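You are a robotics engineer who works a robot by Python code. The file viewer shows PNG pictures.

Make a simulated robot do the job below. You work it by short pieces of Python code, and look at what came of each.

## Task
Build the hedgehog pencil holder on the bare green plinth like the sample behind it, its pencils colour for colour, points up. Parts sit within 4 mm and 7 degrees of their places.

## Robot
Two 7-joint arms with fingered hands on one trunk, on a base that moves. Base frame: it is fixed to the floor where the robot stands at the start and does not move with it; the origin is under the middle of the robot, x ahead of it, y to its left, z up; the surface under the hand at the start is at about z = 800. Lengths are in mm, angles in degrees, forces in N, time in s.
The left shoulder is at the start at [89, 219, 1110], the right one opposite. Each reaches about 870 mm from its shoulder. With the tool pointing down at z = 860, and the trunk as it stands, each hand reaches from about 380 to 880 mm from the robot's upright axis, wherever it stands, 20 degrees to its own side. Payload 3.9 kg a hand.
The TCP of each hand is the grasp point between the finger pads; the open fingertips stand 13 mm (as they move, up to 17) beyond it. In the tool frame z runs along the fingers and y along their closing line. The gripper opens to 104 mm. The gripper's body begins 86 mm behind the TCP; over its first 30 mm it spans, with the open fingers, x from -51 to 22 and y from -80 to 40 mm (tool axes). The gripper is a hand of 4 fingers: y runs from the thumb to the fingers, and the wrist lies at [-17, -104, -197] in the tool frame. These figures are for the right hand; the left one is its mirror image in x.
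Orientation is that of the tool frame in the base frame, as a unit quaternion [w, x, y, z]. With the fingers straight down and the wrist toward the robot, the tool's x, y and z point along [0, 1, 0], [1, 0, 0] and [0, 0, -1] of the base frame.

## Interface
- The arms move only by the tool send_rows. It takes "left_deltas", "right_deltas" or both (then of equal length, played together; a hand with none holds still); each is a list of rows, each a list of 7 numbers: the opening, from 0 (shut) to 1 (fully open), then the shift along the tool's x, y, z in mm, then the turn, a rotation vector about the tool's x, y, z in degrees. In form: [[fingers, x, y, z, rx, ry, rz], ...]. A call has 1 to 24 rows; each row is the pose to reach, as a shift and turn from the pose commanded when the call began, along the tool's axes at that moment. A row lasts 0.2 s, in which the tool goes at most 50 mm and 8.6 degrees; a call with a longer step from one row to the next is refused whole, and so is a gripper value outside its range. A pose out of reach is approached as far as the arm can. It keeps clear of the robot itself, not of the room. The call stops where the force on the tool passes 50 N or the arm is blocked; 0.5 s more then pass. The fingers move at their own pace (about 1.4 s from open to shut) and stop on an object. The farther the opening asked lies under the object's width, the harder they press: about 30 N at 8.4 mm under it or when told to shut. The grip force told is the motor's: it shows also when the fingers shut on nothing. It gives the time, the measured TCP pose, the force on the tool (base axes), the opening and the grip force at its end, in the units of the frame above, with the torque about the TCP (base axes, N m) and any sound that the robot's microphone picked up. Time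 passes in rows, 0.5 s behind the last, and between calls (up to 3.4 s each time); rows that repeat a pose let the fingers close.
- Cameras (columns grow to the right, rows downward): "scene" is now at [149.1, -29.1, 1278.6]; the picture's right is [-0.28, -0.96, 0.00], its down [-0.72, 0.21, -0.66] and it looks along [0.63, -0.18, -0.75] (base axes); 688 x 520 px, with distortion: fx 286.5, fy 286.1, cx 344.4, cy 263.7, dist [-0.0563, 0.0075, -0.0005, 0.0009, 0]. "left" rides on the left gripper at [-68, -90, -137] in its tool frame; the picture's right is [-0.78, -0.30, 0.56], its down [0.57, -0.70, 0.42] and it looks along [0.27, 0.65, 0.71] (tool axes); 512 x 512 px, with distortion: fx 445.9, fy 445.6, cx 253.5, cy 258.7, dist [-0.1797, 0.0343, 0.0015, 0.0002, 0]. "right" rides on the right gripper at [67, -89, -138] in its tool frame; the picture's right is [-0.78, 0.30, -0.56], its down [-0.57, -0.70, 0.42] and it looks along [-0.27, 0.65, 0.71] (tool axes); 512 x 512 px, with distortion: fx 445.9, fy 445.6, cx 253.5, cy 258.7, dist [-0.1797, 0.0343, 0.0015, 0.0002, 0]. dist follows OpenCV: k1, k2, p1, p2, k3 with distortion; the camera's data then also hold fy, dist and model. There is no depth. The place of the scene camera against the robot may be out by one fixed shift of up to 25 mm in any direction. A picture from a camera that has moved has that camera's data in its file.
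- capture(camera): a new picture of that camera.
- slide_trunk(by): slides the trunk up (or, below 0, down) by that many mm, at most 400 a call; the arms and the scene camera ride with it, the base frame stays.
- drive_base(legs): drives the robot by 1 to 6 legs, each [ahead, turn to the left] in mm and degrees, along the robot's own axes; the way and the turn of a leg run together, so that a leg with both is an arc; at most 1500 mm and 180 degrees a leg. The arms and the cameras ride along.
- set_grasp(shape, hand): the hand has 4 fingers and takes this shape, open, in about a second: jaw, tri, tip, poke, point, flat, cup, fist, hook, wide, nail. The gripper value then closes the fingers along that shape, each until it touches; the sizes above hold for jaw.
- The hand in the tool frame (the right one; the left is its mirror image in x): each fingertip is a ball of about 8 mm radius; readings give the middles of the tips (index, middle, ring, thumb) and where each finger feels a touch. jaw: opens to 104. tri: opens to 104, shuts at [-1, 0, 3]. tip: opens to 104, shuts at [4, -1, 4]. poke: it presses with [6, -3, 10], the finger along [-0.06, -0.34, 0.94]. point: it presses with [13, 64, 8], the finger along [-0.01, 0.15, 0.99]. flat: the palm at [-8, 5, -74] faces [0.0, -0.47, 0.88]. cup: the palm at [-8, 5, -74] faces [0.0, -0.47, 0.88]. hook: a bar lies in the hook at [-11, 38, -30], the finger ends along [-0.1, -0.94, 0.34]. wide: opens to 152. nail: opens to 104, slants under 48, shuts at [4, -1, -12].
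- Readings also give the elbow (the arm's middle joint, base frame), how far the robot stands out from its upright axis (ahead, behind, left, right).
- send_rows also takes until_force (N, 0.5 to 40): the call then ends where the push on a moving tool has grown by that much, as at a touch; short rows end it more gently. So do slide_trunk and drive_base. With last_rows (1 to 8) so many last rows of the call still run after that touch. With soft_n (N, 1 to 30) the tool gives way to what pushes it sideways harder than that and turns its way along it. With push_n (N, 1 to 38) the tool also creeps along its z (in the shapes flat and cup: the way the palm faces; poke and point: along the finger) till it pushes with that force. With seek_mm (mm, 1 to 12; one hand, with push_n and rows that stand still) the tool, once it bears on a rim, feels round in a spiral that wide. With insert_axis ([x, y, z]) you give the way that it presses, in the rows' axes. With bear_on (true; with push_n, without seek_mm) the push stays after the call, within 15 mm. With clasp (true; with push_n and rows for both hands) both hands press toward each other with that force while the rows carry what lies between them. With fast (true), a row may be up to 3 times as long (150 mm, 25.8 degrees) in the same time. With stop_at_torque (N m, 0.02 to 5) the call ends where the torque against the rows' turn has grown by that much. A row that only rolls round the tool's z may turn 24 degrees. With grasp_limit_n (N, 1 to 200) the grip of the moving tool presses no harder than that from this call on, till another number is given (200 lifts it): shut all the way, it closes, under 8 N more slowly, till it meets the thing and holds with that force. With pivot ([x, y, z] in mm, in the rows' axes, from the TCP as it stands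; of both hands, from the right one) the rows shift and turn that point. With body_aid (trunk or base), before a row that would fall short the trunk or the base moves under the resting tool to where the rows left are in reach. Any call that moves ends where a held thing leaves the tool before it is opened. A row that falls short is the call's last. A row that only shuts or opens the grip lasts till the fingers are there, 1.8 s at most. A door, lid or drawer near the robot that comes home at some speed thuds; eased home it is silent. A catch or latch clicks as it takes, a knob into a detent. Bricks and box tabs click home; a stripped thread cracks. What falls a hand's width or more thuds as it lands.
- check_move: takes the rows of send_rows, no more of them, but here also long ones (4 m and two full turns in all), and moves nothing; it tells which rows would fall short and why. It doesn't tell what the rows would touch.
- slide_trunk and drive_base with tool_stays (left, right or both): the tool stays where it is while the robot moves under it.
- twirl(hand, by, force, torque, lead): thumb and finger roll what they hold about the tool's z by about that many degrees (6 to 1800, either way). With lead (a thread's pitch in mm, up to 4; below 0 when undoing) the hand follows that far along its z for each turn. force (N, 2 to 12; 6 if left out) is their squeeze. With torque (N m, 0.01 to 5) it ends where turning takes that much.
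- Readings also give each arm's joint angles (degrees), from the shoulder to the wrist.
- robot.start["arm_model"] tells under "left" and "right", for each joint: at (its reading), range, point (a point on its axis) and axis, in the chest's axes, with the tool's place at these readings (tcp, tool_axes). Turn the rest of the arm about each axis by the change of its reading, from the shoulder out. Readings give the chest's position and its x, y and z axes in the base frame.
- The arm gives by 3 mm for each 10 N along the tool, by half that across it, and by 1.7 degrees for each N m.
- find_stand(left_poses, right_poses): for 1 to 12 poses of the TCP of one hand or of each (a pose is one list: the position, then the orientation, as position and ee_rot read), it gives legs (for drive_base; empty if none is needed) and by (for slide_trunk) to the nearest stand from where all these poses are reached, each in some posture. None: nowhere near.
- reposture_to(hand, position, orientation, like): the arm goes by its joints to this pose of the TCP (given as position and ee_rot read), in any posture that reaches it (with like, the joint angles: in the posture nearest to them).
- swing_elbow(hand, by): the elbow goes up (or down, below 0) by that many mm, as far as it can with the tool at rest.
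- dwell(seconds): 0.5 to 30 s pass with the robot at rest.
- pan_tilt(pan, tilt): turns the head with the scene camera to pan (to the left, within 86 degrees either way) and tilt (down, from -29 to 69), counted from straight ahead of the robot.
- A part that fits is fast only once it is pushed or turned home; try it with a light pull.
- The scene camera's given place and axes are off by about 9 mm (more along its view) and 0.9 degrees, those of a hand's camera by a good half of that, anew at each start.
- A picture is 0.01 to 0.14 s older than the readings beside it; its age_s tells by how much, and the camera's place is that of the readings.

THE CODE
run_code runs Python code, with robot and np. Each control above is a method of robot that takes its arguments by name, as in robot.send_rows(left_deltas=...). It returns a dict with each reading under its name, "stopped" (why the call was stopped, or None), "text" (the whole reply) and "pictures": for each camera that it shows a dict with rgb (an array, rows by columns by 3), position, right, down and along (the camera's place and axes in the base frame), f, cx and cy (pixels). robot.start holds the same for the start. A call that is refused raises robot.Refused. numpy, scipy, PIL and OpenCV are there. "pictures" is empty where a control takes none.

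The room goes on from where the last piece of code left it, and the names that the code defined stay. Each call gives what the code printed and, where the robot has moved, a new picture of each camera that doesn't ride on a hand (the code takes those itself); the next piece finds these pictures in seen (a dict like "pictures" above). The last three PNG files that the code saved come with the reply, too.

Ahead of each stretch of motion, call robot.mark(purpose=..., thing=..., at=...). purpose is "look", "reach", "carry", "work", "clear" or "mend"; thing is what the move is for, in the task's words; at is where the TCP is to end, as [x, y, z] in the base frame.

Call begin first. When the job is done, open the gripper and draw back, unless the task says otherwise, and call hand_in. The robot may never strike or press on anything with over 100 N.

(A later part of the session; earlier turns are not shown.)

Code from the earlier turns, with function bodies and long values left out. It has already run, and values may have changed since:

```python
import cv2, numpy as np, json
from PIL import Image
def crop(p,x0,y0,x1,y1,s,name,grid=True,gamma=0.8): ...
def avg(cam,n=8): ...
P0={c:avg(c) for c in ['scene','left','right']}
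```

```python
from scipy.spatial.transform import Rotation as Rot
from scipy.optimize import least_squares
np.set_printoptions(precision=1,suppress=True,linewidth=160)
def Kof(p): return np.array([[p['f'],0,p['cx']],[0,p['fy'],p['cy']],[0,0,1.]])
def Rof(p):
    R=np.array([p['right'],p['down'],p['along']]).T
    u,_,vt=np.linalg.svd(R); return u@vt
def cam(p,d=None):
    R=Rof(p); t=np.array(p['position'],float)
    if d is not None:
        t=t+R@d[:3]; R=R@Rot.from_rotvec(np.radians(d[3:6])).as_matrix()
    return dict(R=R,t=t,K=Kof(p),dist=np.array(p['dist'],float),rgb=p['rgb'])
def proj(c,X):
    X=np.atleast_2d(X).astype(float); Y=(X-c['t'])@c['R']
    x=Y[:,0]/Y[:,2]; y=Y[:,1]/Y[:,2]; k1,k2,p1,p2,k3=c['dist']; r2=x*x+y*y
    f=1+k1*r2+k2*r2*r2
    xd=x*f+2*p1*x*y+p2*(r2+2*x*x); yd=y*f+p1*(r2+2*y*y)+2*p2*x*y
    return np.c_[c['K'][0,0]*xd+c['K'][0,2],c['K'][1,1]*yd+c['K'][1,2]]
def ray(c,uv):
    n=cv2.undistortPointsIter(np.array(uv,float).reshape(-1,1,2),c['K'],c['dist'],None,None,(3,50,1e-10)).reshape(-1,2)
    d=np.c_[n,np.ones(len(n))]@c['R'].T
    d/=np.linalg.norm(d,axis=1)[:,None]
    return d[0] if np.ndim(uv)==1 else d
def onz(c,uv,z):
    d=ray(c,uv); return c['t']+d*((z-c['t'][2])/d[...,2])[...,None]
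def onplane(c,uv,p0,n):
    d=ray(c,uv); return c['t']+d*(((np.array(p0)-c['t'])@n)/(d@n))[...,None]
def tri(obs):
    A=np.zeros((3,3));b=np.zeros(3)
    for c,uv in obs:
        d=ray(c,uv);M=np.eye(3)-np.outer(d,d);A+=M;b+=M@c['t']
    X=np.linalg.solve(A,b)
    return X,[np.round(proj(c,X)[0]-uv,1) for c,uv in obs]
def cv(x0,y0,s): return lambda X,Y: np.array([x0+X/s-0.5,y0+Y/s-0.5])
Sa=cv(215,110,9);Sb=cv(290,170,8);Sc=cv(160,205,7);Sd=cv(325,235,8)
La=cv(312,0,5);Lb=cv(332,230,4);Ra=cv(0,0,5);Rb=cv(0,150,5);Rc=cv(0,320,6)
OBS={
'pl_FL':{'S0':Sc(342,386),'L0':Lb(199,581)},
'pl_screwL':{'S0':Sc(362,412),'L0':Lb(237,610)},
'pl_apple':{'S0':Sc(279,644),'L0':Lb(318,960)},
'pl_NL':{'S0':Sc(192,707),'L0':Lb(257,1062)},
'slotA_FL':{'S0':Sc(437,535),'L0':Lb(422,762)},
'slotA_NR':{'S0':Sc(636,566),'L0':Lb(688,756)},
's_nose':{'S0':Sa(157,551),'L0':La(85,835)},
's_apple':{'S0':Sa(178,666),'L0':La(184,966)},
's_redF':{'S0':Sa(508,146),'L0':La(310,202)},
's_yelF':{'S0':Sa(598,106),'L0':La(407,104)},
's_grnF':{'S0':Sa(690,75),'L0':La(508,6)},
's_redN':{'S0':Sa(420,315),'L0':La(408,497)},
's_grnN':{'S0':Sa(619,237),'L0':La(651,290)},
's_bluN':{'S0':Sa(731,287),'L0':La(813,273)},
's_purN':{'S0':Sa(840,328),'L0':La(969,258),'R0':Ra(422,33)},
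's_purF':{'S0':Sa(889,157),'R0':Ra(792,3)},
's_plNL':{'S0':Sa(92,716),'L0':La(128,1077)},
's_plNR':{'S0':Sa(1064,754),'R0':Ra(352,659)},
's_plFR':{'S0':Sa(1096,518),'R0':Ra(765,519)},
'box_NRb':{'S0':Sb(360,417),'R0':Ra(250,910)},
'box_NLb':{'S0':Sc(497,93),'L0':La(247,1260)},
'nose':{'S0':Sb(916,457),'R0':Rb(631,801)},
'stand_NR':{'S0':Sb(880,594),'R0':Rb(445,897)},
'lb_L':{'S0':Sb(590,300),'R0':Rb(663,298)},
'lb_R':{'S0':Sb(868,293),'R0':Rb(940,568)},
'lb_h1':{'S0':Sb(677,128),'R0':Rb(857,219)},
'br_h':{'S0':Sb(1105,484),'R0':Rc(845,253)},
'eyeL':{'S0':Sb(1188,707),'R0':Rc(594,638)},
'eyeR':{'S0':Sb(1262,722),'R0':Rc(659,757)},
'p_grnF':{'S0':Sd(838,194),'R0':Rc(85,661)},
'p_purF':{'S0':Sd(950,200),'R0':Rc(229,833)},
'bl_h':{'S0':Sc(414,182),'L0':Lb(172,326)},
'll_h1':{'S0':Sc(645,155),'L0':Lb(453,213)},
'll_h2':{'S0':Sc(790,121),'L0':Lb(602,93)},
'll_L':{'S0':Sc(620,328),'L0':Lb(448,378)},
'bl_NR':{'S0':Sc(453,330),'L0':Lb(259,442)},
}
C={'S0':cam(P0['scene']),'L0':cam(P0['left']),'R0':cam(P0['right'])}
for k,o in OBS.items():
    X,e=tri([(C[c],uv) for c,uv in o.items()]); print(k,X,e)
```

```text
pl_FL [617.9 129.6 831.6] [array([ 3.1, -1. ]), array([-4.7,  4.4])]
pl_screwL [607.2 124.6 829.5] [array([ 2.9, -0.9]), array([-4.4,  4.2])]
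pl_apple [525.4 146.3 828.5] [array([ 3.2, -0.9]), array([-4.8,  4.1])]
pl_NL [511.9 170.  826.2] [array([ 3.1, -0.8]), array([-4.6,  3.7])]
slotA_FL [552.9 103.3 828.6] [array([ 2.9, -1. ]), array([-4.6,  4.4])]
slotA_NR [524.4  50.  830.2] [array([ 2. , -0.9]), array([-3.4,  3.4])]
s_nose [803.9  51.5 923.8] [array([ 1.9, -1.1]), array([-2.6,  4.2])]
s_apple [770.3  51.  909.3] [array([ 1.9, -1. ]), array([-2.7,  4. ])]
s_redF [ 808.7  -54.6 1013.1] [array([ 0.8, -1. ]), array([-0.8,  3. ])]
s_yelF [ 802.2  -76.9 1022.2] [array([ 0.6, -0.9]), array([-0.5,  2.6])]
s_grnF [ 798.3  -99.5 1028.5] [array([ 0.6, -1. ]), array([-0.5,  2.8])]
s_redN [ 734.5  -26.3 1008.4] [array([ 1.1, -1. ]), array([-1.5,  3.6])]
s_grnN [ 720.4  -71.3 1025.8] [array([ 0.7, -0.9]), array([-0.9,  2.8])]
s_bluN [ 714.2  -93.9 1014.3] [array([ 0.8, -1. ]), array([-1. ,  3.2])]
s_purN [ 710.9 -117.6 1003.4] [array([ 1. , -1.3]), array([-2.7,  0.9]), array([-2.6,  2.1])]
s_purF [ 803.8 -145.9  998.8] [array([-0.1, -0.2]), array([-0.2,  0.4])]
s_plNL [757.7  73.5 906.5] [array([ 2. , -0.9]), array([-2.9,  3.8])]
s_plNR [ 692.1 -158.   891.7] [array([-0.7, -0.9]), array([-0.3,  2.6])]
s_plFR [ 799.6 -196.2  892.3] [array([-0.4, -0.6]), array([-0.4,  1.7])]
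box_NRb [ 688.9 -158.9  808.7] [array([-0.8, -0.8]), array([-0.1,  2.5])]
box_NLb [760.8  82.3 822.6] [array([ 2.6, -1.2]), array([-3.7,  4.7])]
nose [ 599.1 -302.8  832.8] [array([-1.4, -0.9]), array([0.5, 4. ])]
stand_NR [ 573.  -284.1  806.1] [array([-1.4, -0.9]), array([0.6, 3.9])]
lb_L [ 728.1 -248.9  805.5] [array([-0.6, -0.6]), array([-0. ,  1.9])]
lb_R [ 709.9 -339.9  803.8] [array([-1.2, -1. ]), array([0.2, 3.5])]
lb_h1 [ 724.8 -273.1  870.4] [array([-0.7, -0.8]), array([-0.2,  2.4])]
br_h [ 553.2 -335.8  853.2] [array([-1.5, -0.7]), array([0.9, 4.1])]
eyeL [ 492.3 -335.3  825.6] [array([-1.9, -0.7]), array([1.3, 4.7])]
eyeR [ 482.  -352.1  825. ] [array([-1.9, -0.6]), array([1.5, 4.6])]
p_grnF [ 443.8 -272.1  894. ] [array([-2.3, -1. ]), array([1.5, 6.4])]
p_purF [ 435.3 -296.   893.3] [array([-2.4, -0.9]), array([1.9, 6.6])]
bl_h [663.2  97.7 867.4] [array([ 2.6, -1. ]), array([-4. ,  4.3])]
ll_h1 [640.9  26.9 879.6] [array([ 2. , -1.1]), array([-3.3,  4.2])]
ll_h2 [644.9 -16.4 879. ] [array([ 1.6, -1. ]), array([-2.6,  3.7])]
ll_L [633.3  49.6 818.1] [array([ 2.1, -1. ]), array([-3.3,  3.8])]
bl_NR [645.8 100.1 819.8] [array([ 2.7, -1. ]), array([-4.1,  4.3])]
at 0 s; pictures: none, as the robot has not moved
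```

```python
PIC={'S0':('scene',P0['scene']),'L0':('left',P0['left']),'R0':('right',P0['right'])}
GROUPS={'table':['box_NRb','box_NLb','lb_L','lb_R','ll_L','bl_NR'],'plinth':['pl_FL','pl_apple','pl_NL','slotA_FL','slotA_NR'],'splinth':['s_apple','s_plNL','s_plNR','s_plFR']}
def BA(OBS,PIC,GROUPS,ztab=(800,10),verbose=True,posenoise=None):
    names=[k for k in OBS if len(OBS[k])>=2]
    C0={k:cam(p) for k,(n,p) in PIC.items()}
    X0=np.array([tri([(C0[c],uv) for c,uv in OBS[k].items()])[0] for k in names])
    cams=['scene','left','right']; gs=list(GROUPS)
    def unpack(v): return {c:v[6*i:6*i+6] for i,c in enumerate(cams)},v[18:18+len(gs)],v[18+len(gs):].reshape(-1,3)
    def f(v):
        D,zs,X=unpack(v); r=[]
        for c,(n,p) in PIC.items():
            cc=cam(p,D[n]); idx=[i for i,k in enumerate(names) if c in OBS[k]]
            if idx: r.append(((proj(cc,X[idx])-np.array([OBS[names[i]][c] for i in idx]))/0.4).ravel())
        r.append(D['scene']/[12,12,14,.6,.6,.6]); r.append(D['left']/[3,3,4,.35,.35,.35]); r.append(D['right']/[3,3,4,.35,.35,.35])
        for g,z in zip(gs,zs):
            r.append(np.array([(X[names.index(k),2]-z)/0.5 for k in GROUPS[g] if k in names]))
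        r.append([(zs[0]-ztab[0])/ztab[1]])
        return np.concatenate(r)
    v0=np.r_[np.zeros(18),[np.mean([X0[names.index(k),2] for k in GROUPS[g] if k in names]) for g in gs],X0.ravel()]
    s=least_squares(f,v0,loss='soft_l1',f_scale=2)
    D,zs,X=unpack(s.x)
    CC={k:cam(p,D[n]) for k,(n,p) in PIC.items()}
    if verbose:
        for c in D: print(c,np.round(D[c],2).tolist())
        print(dict(zip(gs,zs.round(1))))
        for k,x in zip(names,X): print(k,x,round(max(np.linalg.norm(proj(CC[c],x)[0]-uv) for c,uv in OBS[k].items()),1))
    return D,CC,dict(zip(names,X)),dict(zip(gs,zs))
D,C,XX,ZZ=BA(OBS,PIC,GROUPS)
```

```text
scene [-8.25, -2.76, 10.37, 0.18, 0.89, -0.19]
left [-1.24, -0.54, 3.49, -0.22, -0.48, -0.14]
right [0.21, 3.02, -1.74, -0.2, 0.14, -0.09]
{'table': np.float64(812.4), 'plinth': np.float64(827.3), 'splinth': np.float64(894.1)}
pl_FL [624.1 129.3 827.3] 0.4
pl_screwL [613.  124.4 825.7] 0.1
pl_apple [530.  145.1 827.3] 0.2
pl_NL [515.9 168.2 827.2] 0.4
slotA_FL [558.  102.5 827.2] 0.4
slotA_NR [529.8  50.3 827.4] 0.5
s_nose [826.   53.1 908.1] 0.0
s_apple [789.5  52.5 894.2] 0.3
s_redF [835.3 -56.8 998.5] 0.0
s_yelF [ 826.9  -79.6 1008.8] 0.1
s_grnF [ 821.9 -103.1 1016.2] 0.2
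s_redN [752.6 -26.9 996.7] 0.1
s_grnN [ 736.3  -72.6 1015.9] 0.1
s_bluN [ 729.   -95.8 1005. ] 0.3
s_purN [ 718.8 -117.1  997.6] 0.5
s_purF [ 803.6 -148.1  996.7] 0.5
s_plNL [773.3  75.5 894.1] 0.4
s_plNR [ 688.6 -160.5  894.1] 0.1
s_plFR [ 795.6 -199.   894.1] 0.1
box_NRb [ 684.8 -161.8  812.6] 0.4
box_NLb [773.6  82.9 812.4] 0.5
nose [ 594.9 -303.   839.5] 0.2
stand_NR [ 568.7 -284.5  814.1] 0.1
lb_L [ 720.9 -251.3  812.4] 0.4
lb_R [ 703.1 -339.6  812.4] 0.7
lb_h1 [ 721.3 -275.   873. ] 0.2
br_h [ 549.1 -334.9  860.5] 0.2
eyeL [ 489.  -333.7  835. ] 0.1
eyeR [ 478.7 -350.   835. ] 0.0
p_grnF [ 442.2 -271.6  900. ] 0.1
p_purF [ 433.8 -294.8  900.1] 0.0
bl_h [671.4  98.3 860.6] 0.1
ll_h1 [649.3  27.2 872.7] 0.0
ll_h2 [653.8 -16.2 871.6] 0.2
ll_L [640.8  50.  812.4] 0.3
bl_NR [653.9 100.4 812.5] 0.3
at 0 s; pictures: none, as the robot has not moved
```

```python
zt=ZZ['table']; S=C['S0']
def show(n,uv,z,c=None): X=onz(c or S,np.array(uv,float),z); print(n,X); return X
show('tab NL',Sc(63,880),zt);show('tab NR',Sd(1248,910),zt);show('tab FR',Sb(1205,218),zt);show('tab R mid',Sd(1160,537),zt);show('tab L',Sc(470,60),zt)
zp=ZZ['plinth']
a=show('pl FL',Sc(342,386),zp);b=show('pl FR',Sc(1168,431),zp);c=show('pl NR',Sc(1132,767),zp);d=show('pl NL',Sc(192,707),zp)
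print(np.linalg.norm(a-b),np.linalg.norm(c-d),np.linalg.norm(a-d),np.linalg.norm(b-c),np.degrees(np.arctan2(*(a-b)[[1,0]])),np.degrees(np.arctan2(*(d-c)[[1,0]])))
for n,uv in [('A FL',(437,535)),('A FR',(638,544)),('A NL',(430,558)),('A NR',(636,566)),('B FL',(945,562)),('B FR',(1049,567)),('B NL',(942,586)),('B NR',(1047,591))]: show(n,Sc(*uv),zp)
show('big L',Sd(87,765),zt);show('big R',Sd(557,757),zt)
show('ll L',Sc(620,328),zt);show('ll R',Sc(892,257),zt)
show('bl N',Sc(453,330),zt);show('bl F',Sc(553,178),zt)
show('face L',Sb(1133,754),zt);show('face R',Sb(1278,781),zt)
show('face L',Rc(529,599),zt,C['R0']);show('face R',Rc(651,821),zt,C['R0'])
show('br NL',Sb(1037,644),zt);show('br NR',Sb(1080,652),zt)
show('ears NL',Sb(941,417),zt);show('ears NR',Sb(982,421),zt)
show('tail NR',Rb(461,236),zt,C['R0']);show('tail NL',Rb(428,190),zt,C['R0'])
show('block NR bot',Sd(948,573),zt)
show('stand NL',Sb(144,693),zt)
for n,uv in [('shelf top NL',(527,183)),('shelf top FL',(481,107))]:
    for z in (1000,1030,1060): show(n,uv,z)
show('shelf side far bottom',Sb(1215,260),zt)
crop(P0['scene'],420,0,688,400,3,'a.png')
```

```text
tab NL [480.8 203.7 812.4]
tab NR [ 293.8 -316.8  812.4]
tab FR [ 708.8 -469.7  812.4]
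tab R mid [ 384.5 -352.4  812.4]
tab L [794.2  92.6 812.4]
pl FL [624.  130.  827.3]
pl FR [ 537.9 -105.   827.3]
pl NR [429.9 -67.7 827.3]
pl NL [515.5 167.5 827.3]
250.27171978725565 250.31574138178456 114.80248725519454 114.31926531899832 69.8842389996125 69.99505550068689
A FL [557.2 103.  827.3]
A FR [538.3  48.3 827.3]
A NL [549.3 105.1 827.3]
A NR [530.6  49.5 827.3]
B FL [508.3 -33.5 827.3]
B FR [498.7 -60.9 827.3]
B NL [500.4 -31.2 827.3]
B NR [490.7 -58.6 827.3]
big L [399.6 -85.5 812.4]
big R [ 371.8 -187.1  812.4]
ll L [640.8  49.3 812.4]
ll R [648.9 -39.3 812.4]
bl N [654.8 101.  812.4]
bl F [719.8  66.4 812.4]
face L [ 494.4 -326.6  812.4]
face R [ 474.8 -360.   812.4]
face L [ 494.7 -326.5  812.4]
face R [ 474.7 -358.5  812.4]
br NL [ 539.3 -320.2  812.4]
br NR [ 533.1 -330.6  812.4]
ears NL [ 636.8 -336.1  812.4]
ears NR [ 631.6 -347.6  812.4]
tail NR [ 701.5 -207.2  812.4]
tail NL [ 706.5 -194.9  812.4]
block NR bot [ 390.3 -296.8  812.4]
stand NL [589.9 -75.2 812.4]
shelf top NL [ 482.3 -462.6 1000. ]
shelf top NL [ 446.8 -414.3 1030. ]
shelf top NL [ 411.4 -366.  1060. ]
shelf top FL [ 817.  -600.5 1000. ]
shelf top FL [ 744.7 -537.  1030. ]
shelf top FL [ 672.4 -473.5 1060. ]
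shelf side far bottom [ 686.4 -460.9  812.4]
at 0 s; pictures: a.png
```

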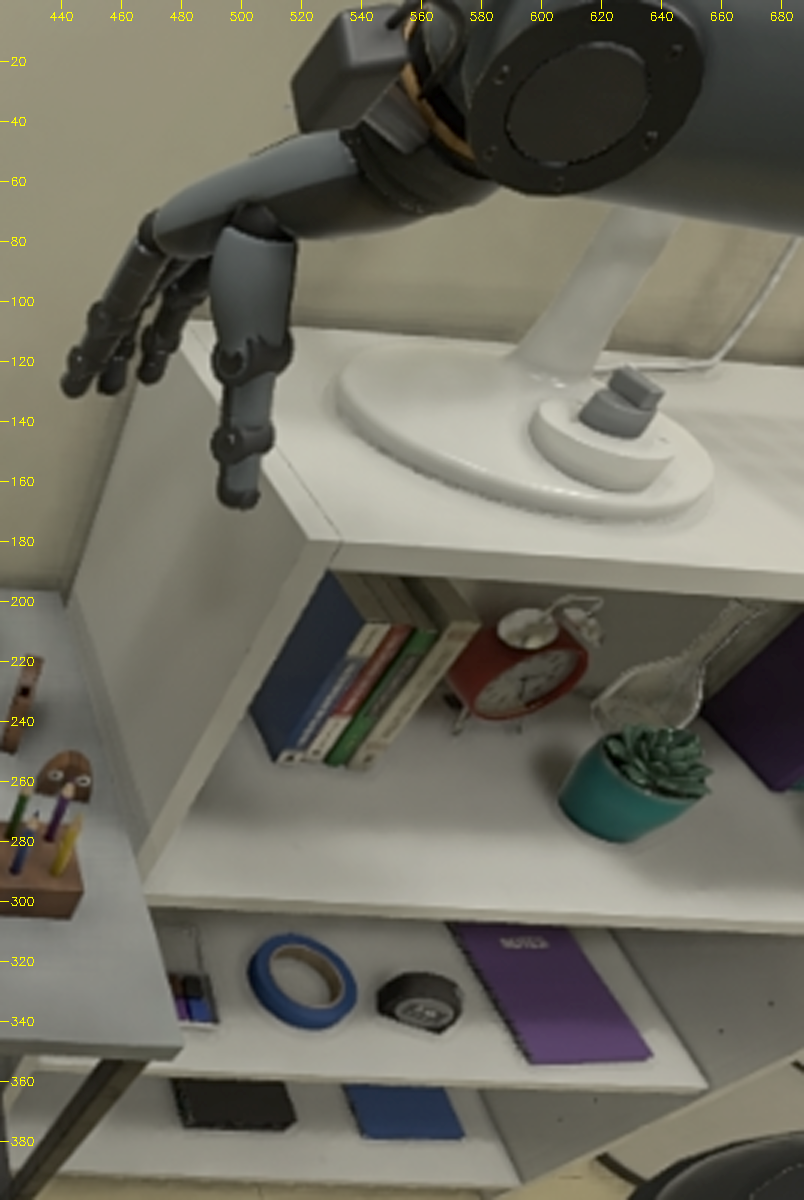

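```python
P0={c:avg(c,24) for c in ['scene','left','right']}
crop(P0['scene'],294,208,356,260,20,'a.png')
crop(P0['scene'],350,208,412,260,20,'b.png')
crop(P0['right'],0,165,140,335,8,'c.png')
r=robot.check_move(right_deltas=[[1,100,0,100,0,0,0]])
print(r)
```

```text
{'stopped': None, 'text': 'every row is in reach\nright fingertips at the last pose, as now bent (base frame): [[546.0, -212.0, 989.0], [547.0, -235.0, 988.0], [546.0, -259.0, 991.0], [427.0, -224.0, 991.0]]', 'every row is in reach': '', 'right fingertips at the last pose, as now bent (base frame)': [[546.0, -212.0, 989.0], [547.0, -235.0, 988.0], [546.0, -259.0, 991.0], [427.0, -224.0, 991.0]], 'pictures': {}}
at 0 s; pictures: scene, a.png, b.png, c.png
```

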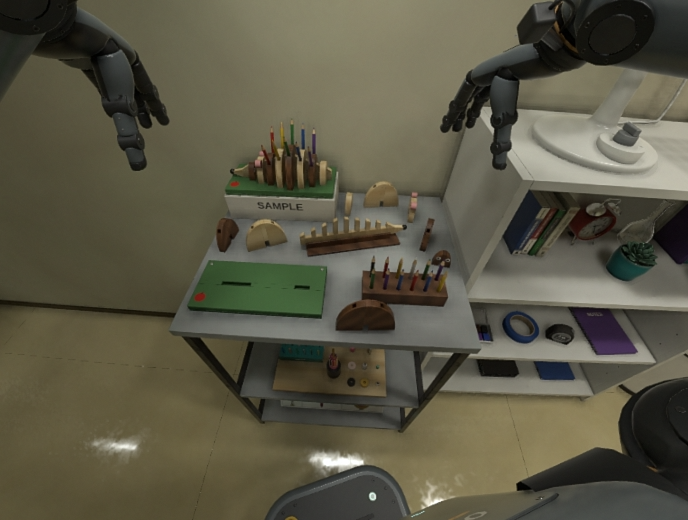

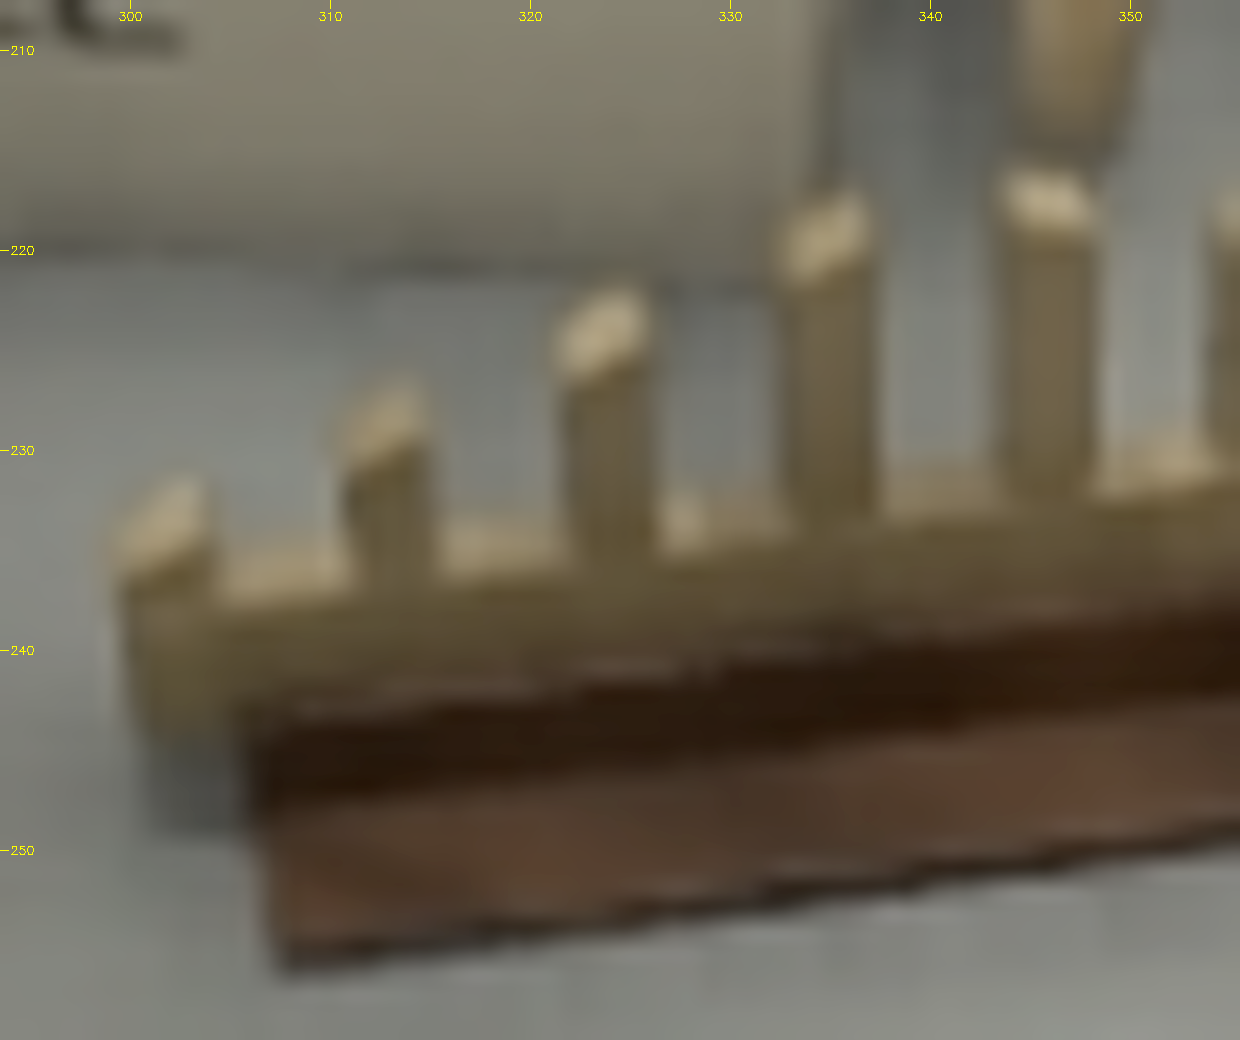

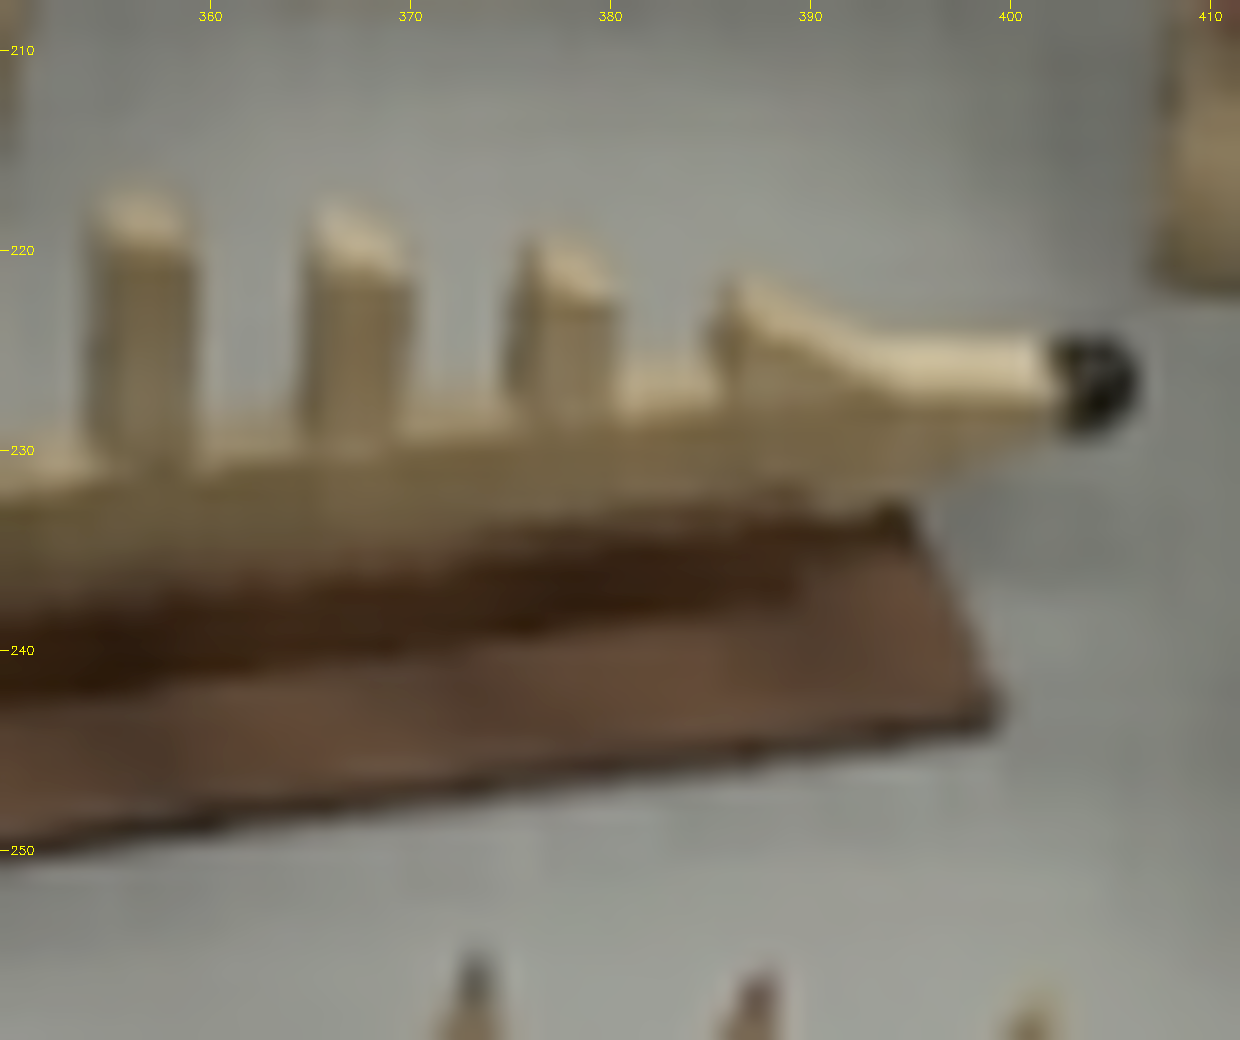

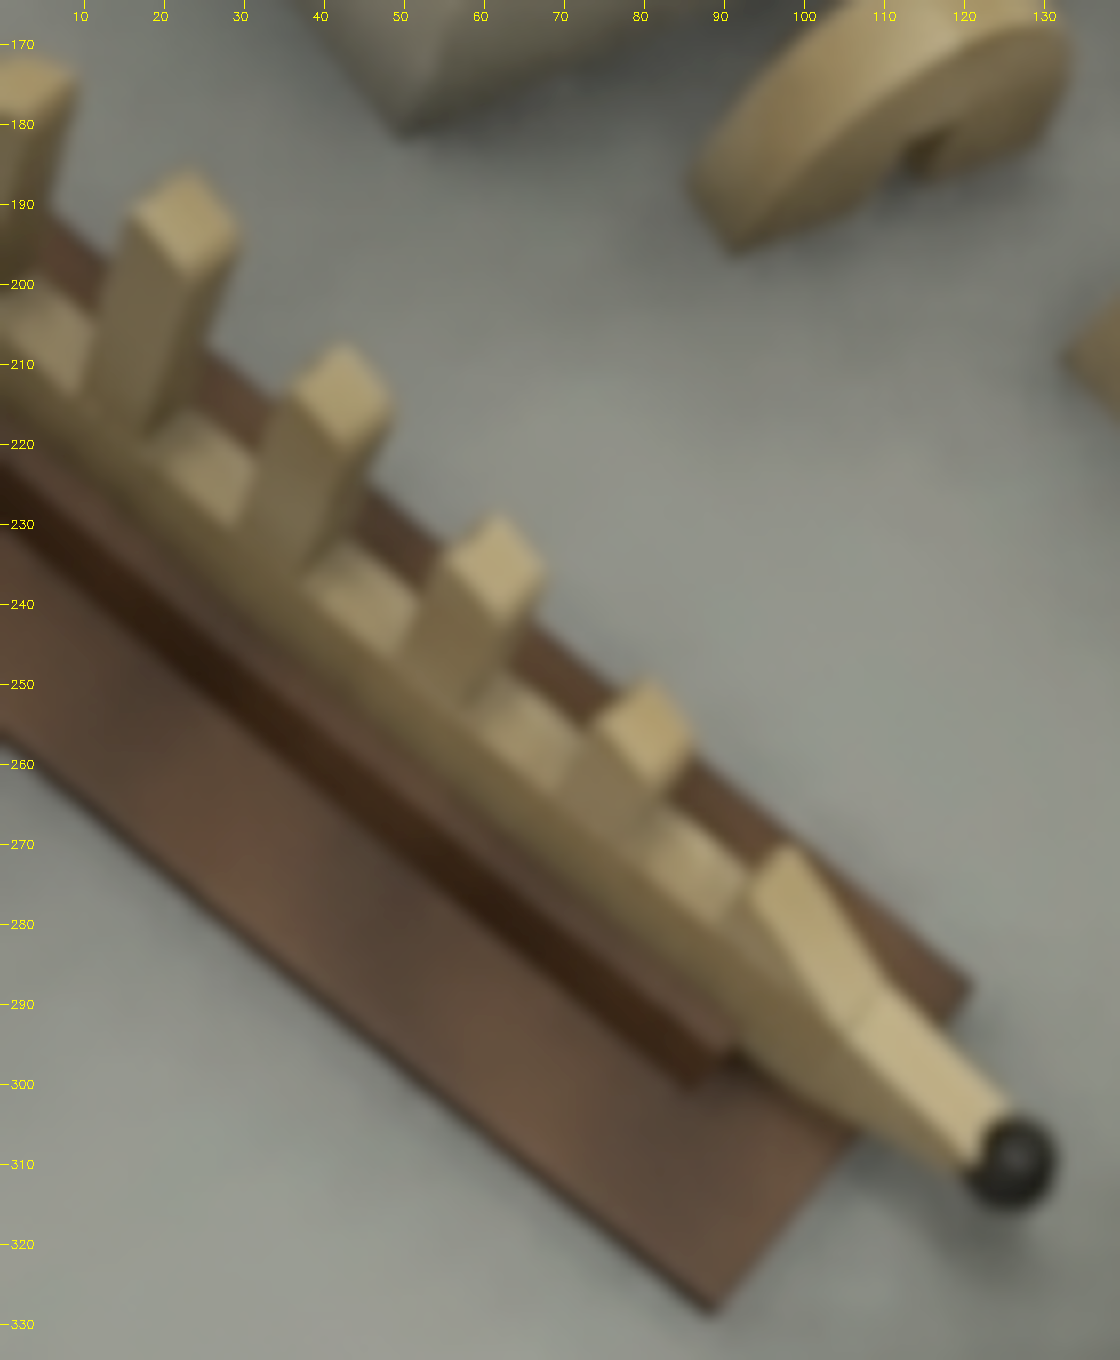

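```python
S=C['S0'];R0=C['R0']
a=cv(294,208,20);b=cv(350,208,20);c=cv(0,165,8)
e1=onz(S,a(278,980),zt);e2=onz(S,b(1000,735),zt);print(e1,e2,np.degrees(np.arctan2(*(e2-e1)[[1,0]])))
e1=onz(R0,c(0,742),zt);e2=onz(R0,c(712,1320),zt);print(e1,e2,np.degrees(np.arctan2(*(e2-e1)[[1,0]])))
ang=np.radians(-95.7); sd=np.array([np.cos(ang),np.sin(ang),0]); sn=np.array([-sd[1],sd[0],0]); N0=XX['nose']
def prof(cc,uv,off=-4):
    X=onplane(cc,uv,N0+off*sn,sn); return np.array([(X-N0)@sd,X[2]-zt])
print('teeth')
for uv in [(120,590),(215,555),(343,480),(432,440),(562,388),(655,355),(783,290),(875,250),(1003,222),(1098,240),(145,742),(220,608),(348,595),(440,585),(565,570),(660,557),(785,540),(880,522),(1000,505),(1098,500),(250,722),(265,808),(275,955)]: print(uv,prof(S,a(*uv)))
for uv in [(95,240),(195,258),(305,258),(410,285),(520,278),(618,310),(718,315),(895,400),(1045,402),(620,422),(715,412),(905,505)]: print(uv,prof(S,b(*uv)))
print('R')
for uv in [(130,212),(192,275),(288,390),(345,448),(443,560),(502,618),(595,720),(655,785),(748,890),(845,1025),(80,398),(143,455),(237,530),(303,583),(392,660),(462,715),(555,795),(632,855),(715,920)]: print(uv,prof(R0,c(*uv)))
for uv in [(190,168),(245,230),(345,342),(398,400),(500,510),(552,568),(650,675),(700,735),(790,843)]: print(uv,prof(R0,c(*uv),4))

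AM=robot.start['arm_model']
def fk(hand,q):
    m=AM[hand]; R=np.eye(3); t=np.zeros(3); pts=[]
    for i in range(7):
        ax=np.array(m['axis'][i]);ax/=np.linalg.norm(ax);p=np.array(m['point'][i])
        pts.append(R@p+t)
        Ri=Rot.from_rotvec(ax*np.radians(q[i]-m['at'][i])).as_matrix()
        t=R@(p-Ri@p)+t; R=R@Ri
    return R@np.array(m['tcp'])+t, R@np.array(m['tool_axes']).T, np.array(pts)
def ik(hand,pos,R,q0,chest=np.array([0,0,1097.]),w=0.02,mid=0.0):
    rg=np.array(AM[hand]['range']); q0=np.clip(q0,rg[:,0]+.01,rg[:,1]-.01); cen=rg.mean(1); hw=(rg[:,1]-rg[:,0])/2
    def f(q):
        p,Rr,_=fk(hand,q)
        return np.r_[p+chest-pos,np.degrees(Rot.from_matrix(Rr.T@R).as_rotvec())*3,w*(q-q0),mid*((q-cen)/hw)**3]
    s=least_squares(f,q0,bounds=(rg[:,0],rg[:,1]),xtol=1e-5,ftol=1e-5)
    return s.x,np.linalg.norm(s.fun[:3]),np.linalg.norm(s.fun[3:6])/3,fk(hand,s.x)[2]+chest
def TR(yaw,leanx=0,leany=0):
    "tool down, tool y at heading yaw; then turned about its own y (leany) and x (leanx)"
    R=Rot.from_euler('z',yaw,degrees=True).as_matrix()@np.array([[0,1,0],[1,0,0],[0,0,-1.]]).T
    return R@Rot.from_euler('y',leany,degrees=True).as_matrix()@Rot.from_euler('x',leanx,degrees=True).as_matrix()
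q=np.array(robot.start['right_joint angles'])
for yaw in range(-6,170,20):
    pos=np.array([607,-175,860.])+(yaw+6)/166*np.array([-87,200,0])
    q,e,er,pts=ik('right',pos,TR(yaw),q,mid=1.5); print(yaw,q,round(e,1),round(er,1),pts[3],pts[5])
```

```text
[588.9 -74.7 812.4] [ 568.5 -284.9  812.4] -95.54443303797416
[ 579.8 -176.2  812.4] [ 568.9 -284.9  812.4] -95.73434482617763
teeth
(120, 590) [-237.7   37.4]
(215, 555) [-227.2   40.8]
(343, 480) [-212.9   49.2]
(432, 440) [-203.1   53.4]
(562, 388) [-189.    58.4]
(655, 355) [-179.    61.5]
(783, 290) [-165.3   68.3]
(875, 250) [-155.5   72.3]
(1003, 222) [-141.9   74.1]
(1098, 240) [-131.7   70.1]
(145, 742) [-237.3   14.4]
(220, 608) [-227.4   33. ]
(348, 595) [-213.6   32.6]
(440, 585) [-203.6   32.4]
(565, 570) [-189.9   32.4]
(660, 557) [-179.4   32.6]
(785, 540) [-165.6   32.8]
(880, 522) [-155.1   33.8]
(1000, 505) [-141.7   34.1]
(1098, 500) [-130.8   33.1]
(250, 722) [-225.7   15.5]
(265, 808) [-225.2    1.9]
(275, 955) [-226.   -22.1]
(95, 240) [-119.    68.3]
(195, 258) [-107.9   64.2]
(305, 258) [-95.7  62.4]
(410, 285) [-83.7  56.9]
(520, 278) [-71.3  56. ]
(618, 310) [-59.5  49.8]
(718, 315) [-47.8  47.3]
(895, 400) [-25.   31.4]
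(1045, 402) [-6.6 28.3]
(620, 422) [-57.5  33.1]
(715, 412) [-46.4  32.9]
(905, 505) [-21.3  14.8]
R
(130, 212) [-139.9   73.7]
(192, 275) [-130.7   72.2]
(288, 390) [-115.8   66.8]
(345, 448) [-107.3   65.2]
(443, 560) [-92.   60.2]
(502, 618) [-83.1  58.7]
(595, 720) [-68.5  54.4]
(655, 785) [-59.   51.6]
(748, 890) [-43.7  46.4]
(845, 1025) [-25.5  35.8]
(80, 398) [-139.6   34.6]
(143, 455) [-129.8   34. ]
(237, 530) [-115.8   34.8]
(303, 583) [-106.    35.3]
(392, 660) [-92.5  34.8]
(462, 715) [-82.2  35.3]
(555, 795) [-68.2  34.7]
(632, 855) [-56.9  35.3]
(715, 920) [-44.8  35.8]
(190, 168) [-139.    75.3]
(245, 230) [-130.5   73. ]
(345, 342) [-115.1   68.8]
(398, 400) [-106.9   66.6]
(500, 510) [-91.2  62.7]
(552, 568) [-82.9  60.2]
(650, 675) [-67.4  55.9]
(700, 735) [-59.   52.7]
(790, 843) [-43.6  46.6]
-6 [ 54.3  65.3 -61.7 116.7  42.1 -72.5  74.4] 0.0 0.0 [ 267.3 -442.7 1056.3] [ 501.3 -180.8 1056.5]
14 [ 54.2  67.8 -61.5 118.3  48.7 -60.9  56. ] 0.0 0.0 [ 259.9 -450.  1063.7] [ 499.2 -192.5 1056.5]
34 [ 55.2  68.  -60.7 117.4  61.1 -53.   32.9] 0.0 0.0 [ 261.4 -449.6 1068. ] [ 508.8 -199.1 1056.5]
54 [ 56.3  65.2 -58.1 113.9  77.5 -52.    5.8] 0.0 0.0 [ 272.3 -440.3 1064.4] [ 527.7 -197.1 1056.5]
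74 [ 57.4  59.3 -54.5 107.7  92.  -58.4 -20.2] 0.0 0.0 [ 290.9 -420.6 1053.1] [ 552.4 -183.7 1056.5]
94 [ 59.9  51.8 -52.8  99.8 101.7 -68.5 -41.6] 0.0 0.0 [ 314.2 -390.8 1044.3] [ 578.6 -157.6 1056.5]
114 [ 64.5  44.  -54.   91.1 108.2 -79.1 -59.7] 0.0 0.0 [ 338.6 -353.3 1045.3] [ 601.9 -119.  1056.5]
134 [ 70.8  36.4 -58.1  82.  113.3 -88.6 -76.3] 0.0 0.0 [ 360.1 -309.8 1057.1] [ 618.2  -69.8 1056.5]
154 [ 78.   28.5 -64.2  72.9 117.6 -96.7 -92.7] 0.0 0.0 [ 375.  -261.1 1076.3] [ 624.4  -12.9 1056.5]
at 0 s; pictures: none, as the robot has not moved
```

```python
L0=C['L0']
for k,n in [('S0','scene'),('L0','left'),('R0','right')]: C[k]['rgb']=P0[n]['rgb']
def rectify(c,p0,ex,ey,xr,yr,s=8,gamma=0.7,grid=10):
    "picture of the plane p0+x*ex+y*ey, y up"
    xs=np.arange(xr[0],xr[1],1/s); ys=np.arange(yr[1],yr[0],-1/s)
    G=np.array(p0)[None,None]+xs[None,:,None]*np.array(ex)+ys[:,None,None]*np.array(ey)
    uv=proj(c,G.reshape(-1,3)).reshape(len(ys),len(xs),2).astype(np.float32)
    im=cv2.remap(c['rgb'],uv[...,0],uv[...,1],cv2.INTER_CUBIC)
    im=(255*(im/255.)**gamma).astype(np.uint8).copy()
    if grid:
        for x in range(int(np.ceil(xr[0]/grid))*grid,int(xr[1]),grid):
            X=int(round((x-xr[0])*s)); cv2.putText(im,str(x),(X-8,12),cv2.FONT_HERSHEY_SIMPLEX,0.38,(255,255,0),1)
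            for y in range(int(np.ceil(yr[0]/grid))*grid,int(yr[1]),grid):
                Y=int(round((yr[1]-y)*s)); cv2.drawMarker(im,(X,Y),(0,255,255) if (x and y) else (255,0,0),cv2.MARKER_CROSS,5,1)
        for y in range(int(np.ceil(yr[0]/grid))*grid,int(yr[1]),grid):
            cv2.putText(im,str(y),(0,int((yr[1]-y)*s)+4),cv2.FONT_HERSHEY_SIMPLEX,0.38,(255,255,0),1)
    return im
def save(ims,name,cols=2):
    h=max(i.shape[0] for i in ims);w=max(i.shape[1] for i in ims);rows=(len(ims)+cols-1)//cols
    o=np.zeros((rows*h,cols*w,3),np.uint8)
    for k,i in enumerate(ims): o[k//cols*h:k//cols*h+i.shape[0],k%cols*w:k%cols*w+i.shape[1]]=i
    Image.fromarray(o).save(name)
Z=np.array([0,0,1.])
def unit(v): v=np.array(v,float); return v/np.linalg.norm(v)
def hd(a): return np.array([np.cos(np.radians(a)),np.sin(np.radians(a)),0])
def face(c,a,b): a=np.r_[a,zt];b=np.r_[b,zt]; return rectify(c,(a+b)/2,unit(b-a),Z,(-60,60),(-5,80),5)
save([face(S,(720.9,-251.3),(703.1,-339.6)),face(R0,(720.9,-251.3),(703.1,-339.6)),face(S,(640.8,49.3),(648.9,-39.3)),face(L0,(640.8,49.3),(648.9,-39.3)),face(S,(399.6,-85.5),(371.8,-187.1)),face(L0,(653.9,100.4),(719.8,66.4))],'a.png')
U=hd(-20.05);V=hd(69.95)
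s0=XX['s_nose'].copy(); s0[2]=ZZ['splinth']
save([rectify(L0,s0,-V,Z,(-10,250),(-5,130),5),rectify(S,s0,-V,Z,(-10,250),(-5,130),5)],'b.png',1)
save([face(S,(494.4,-326.6),(474.8,-360)),face(R0,(494.7,-326.5),(474.7,-358.5)),face(R0,(701.5,-207.2),(755,-230)),rectify(R0,s0-V*226.5,U,Z,(-60,60),(-5,80),5),rectify(R0,s0-V*202.5,U,Z,(-60,60),(-5,80),5),rectify(R0,s0-V*178.5,U,Z,(-60,60),(-5,80),5)],'c.png')
```

```text
at 0 s; pictures: a.png, b.png, c.png
```

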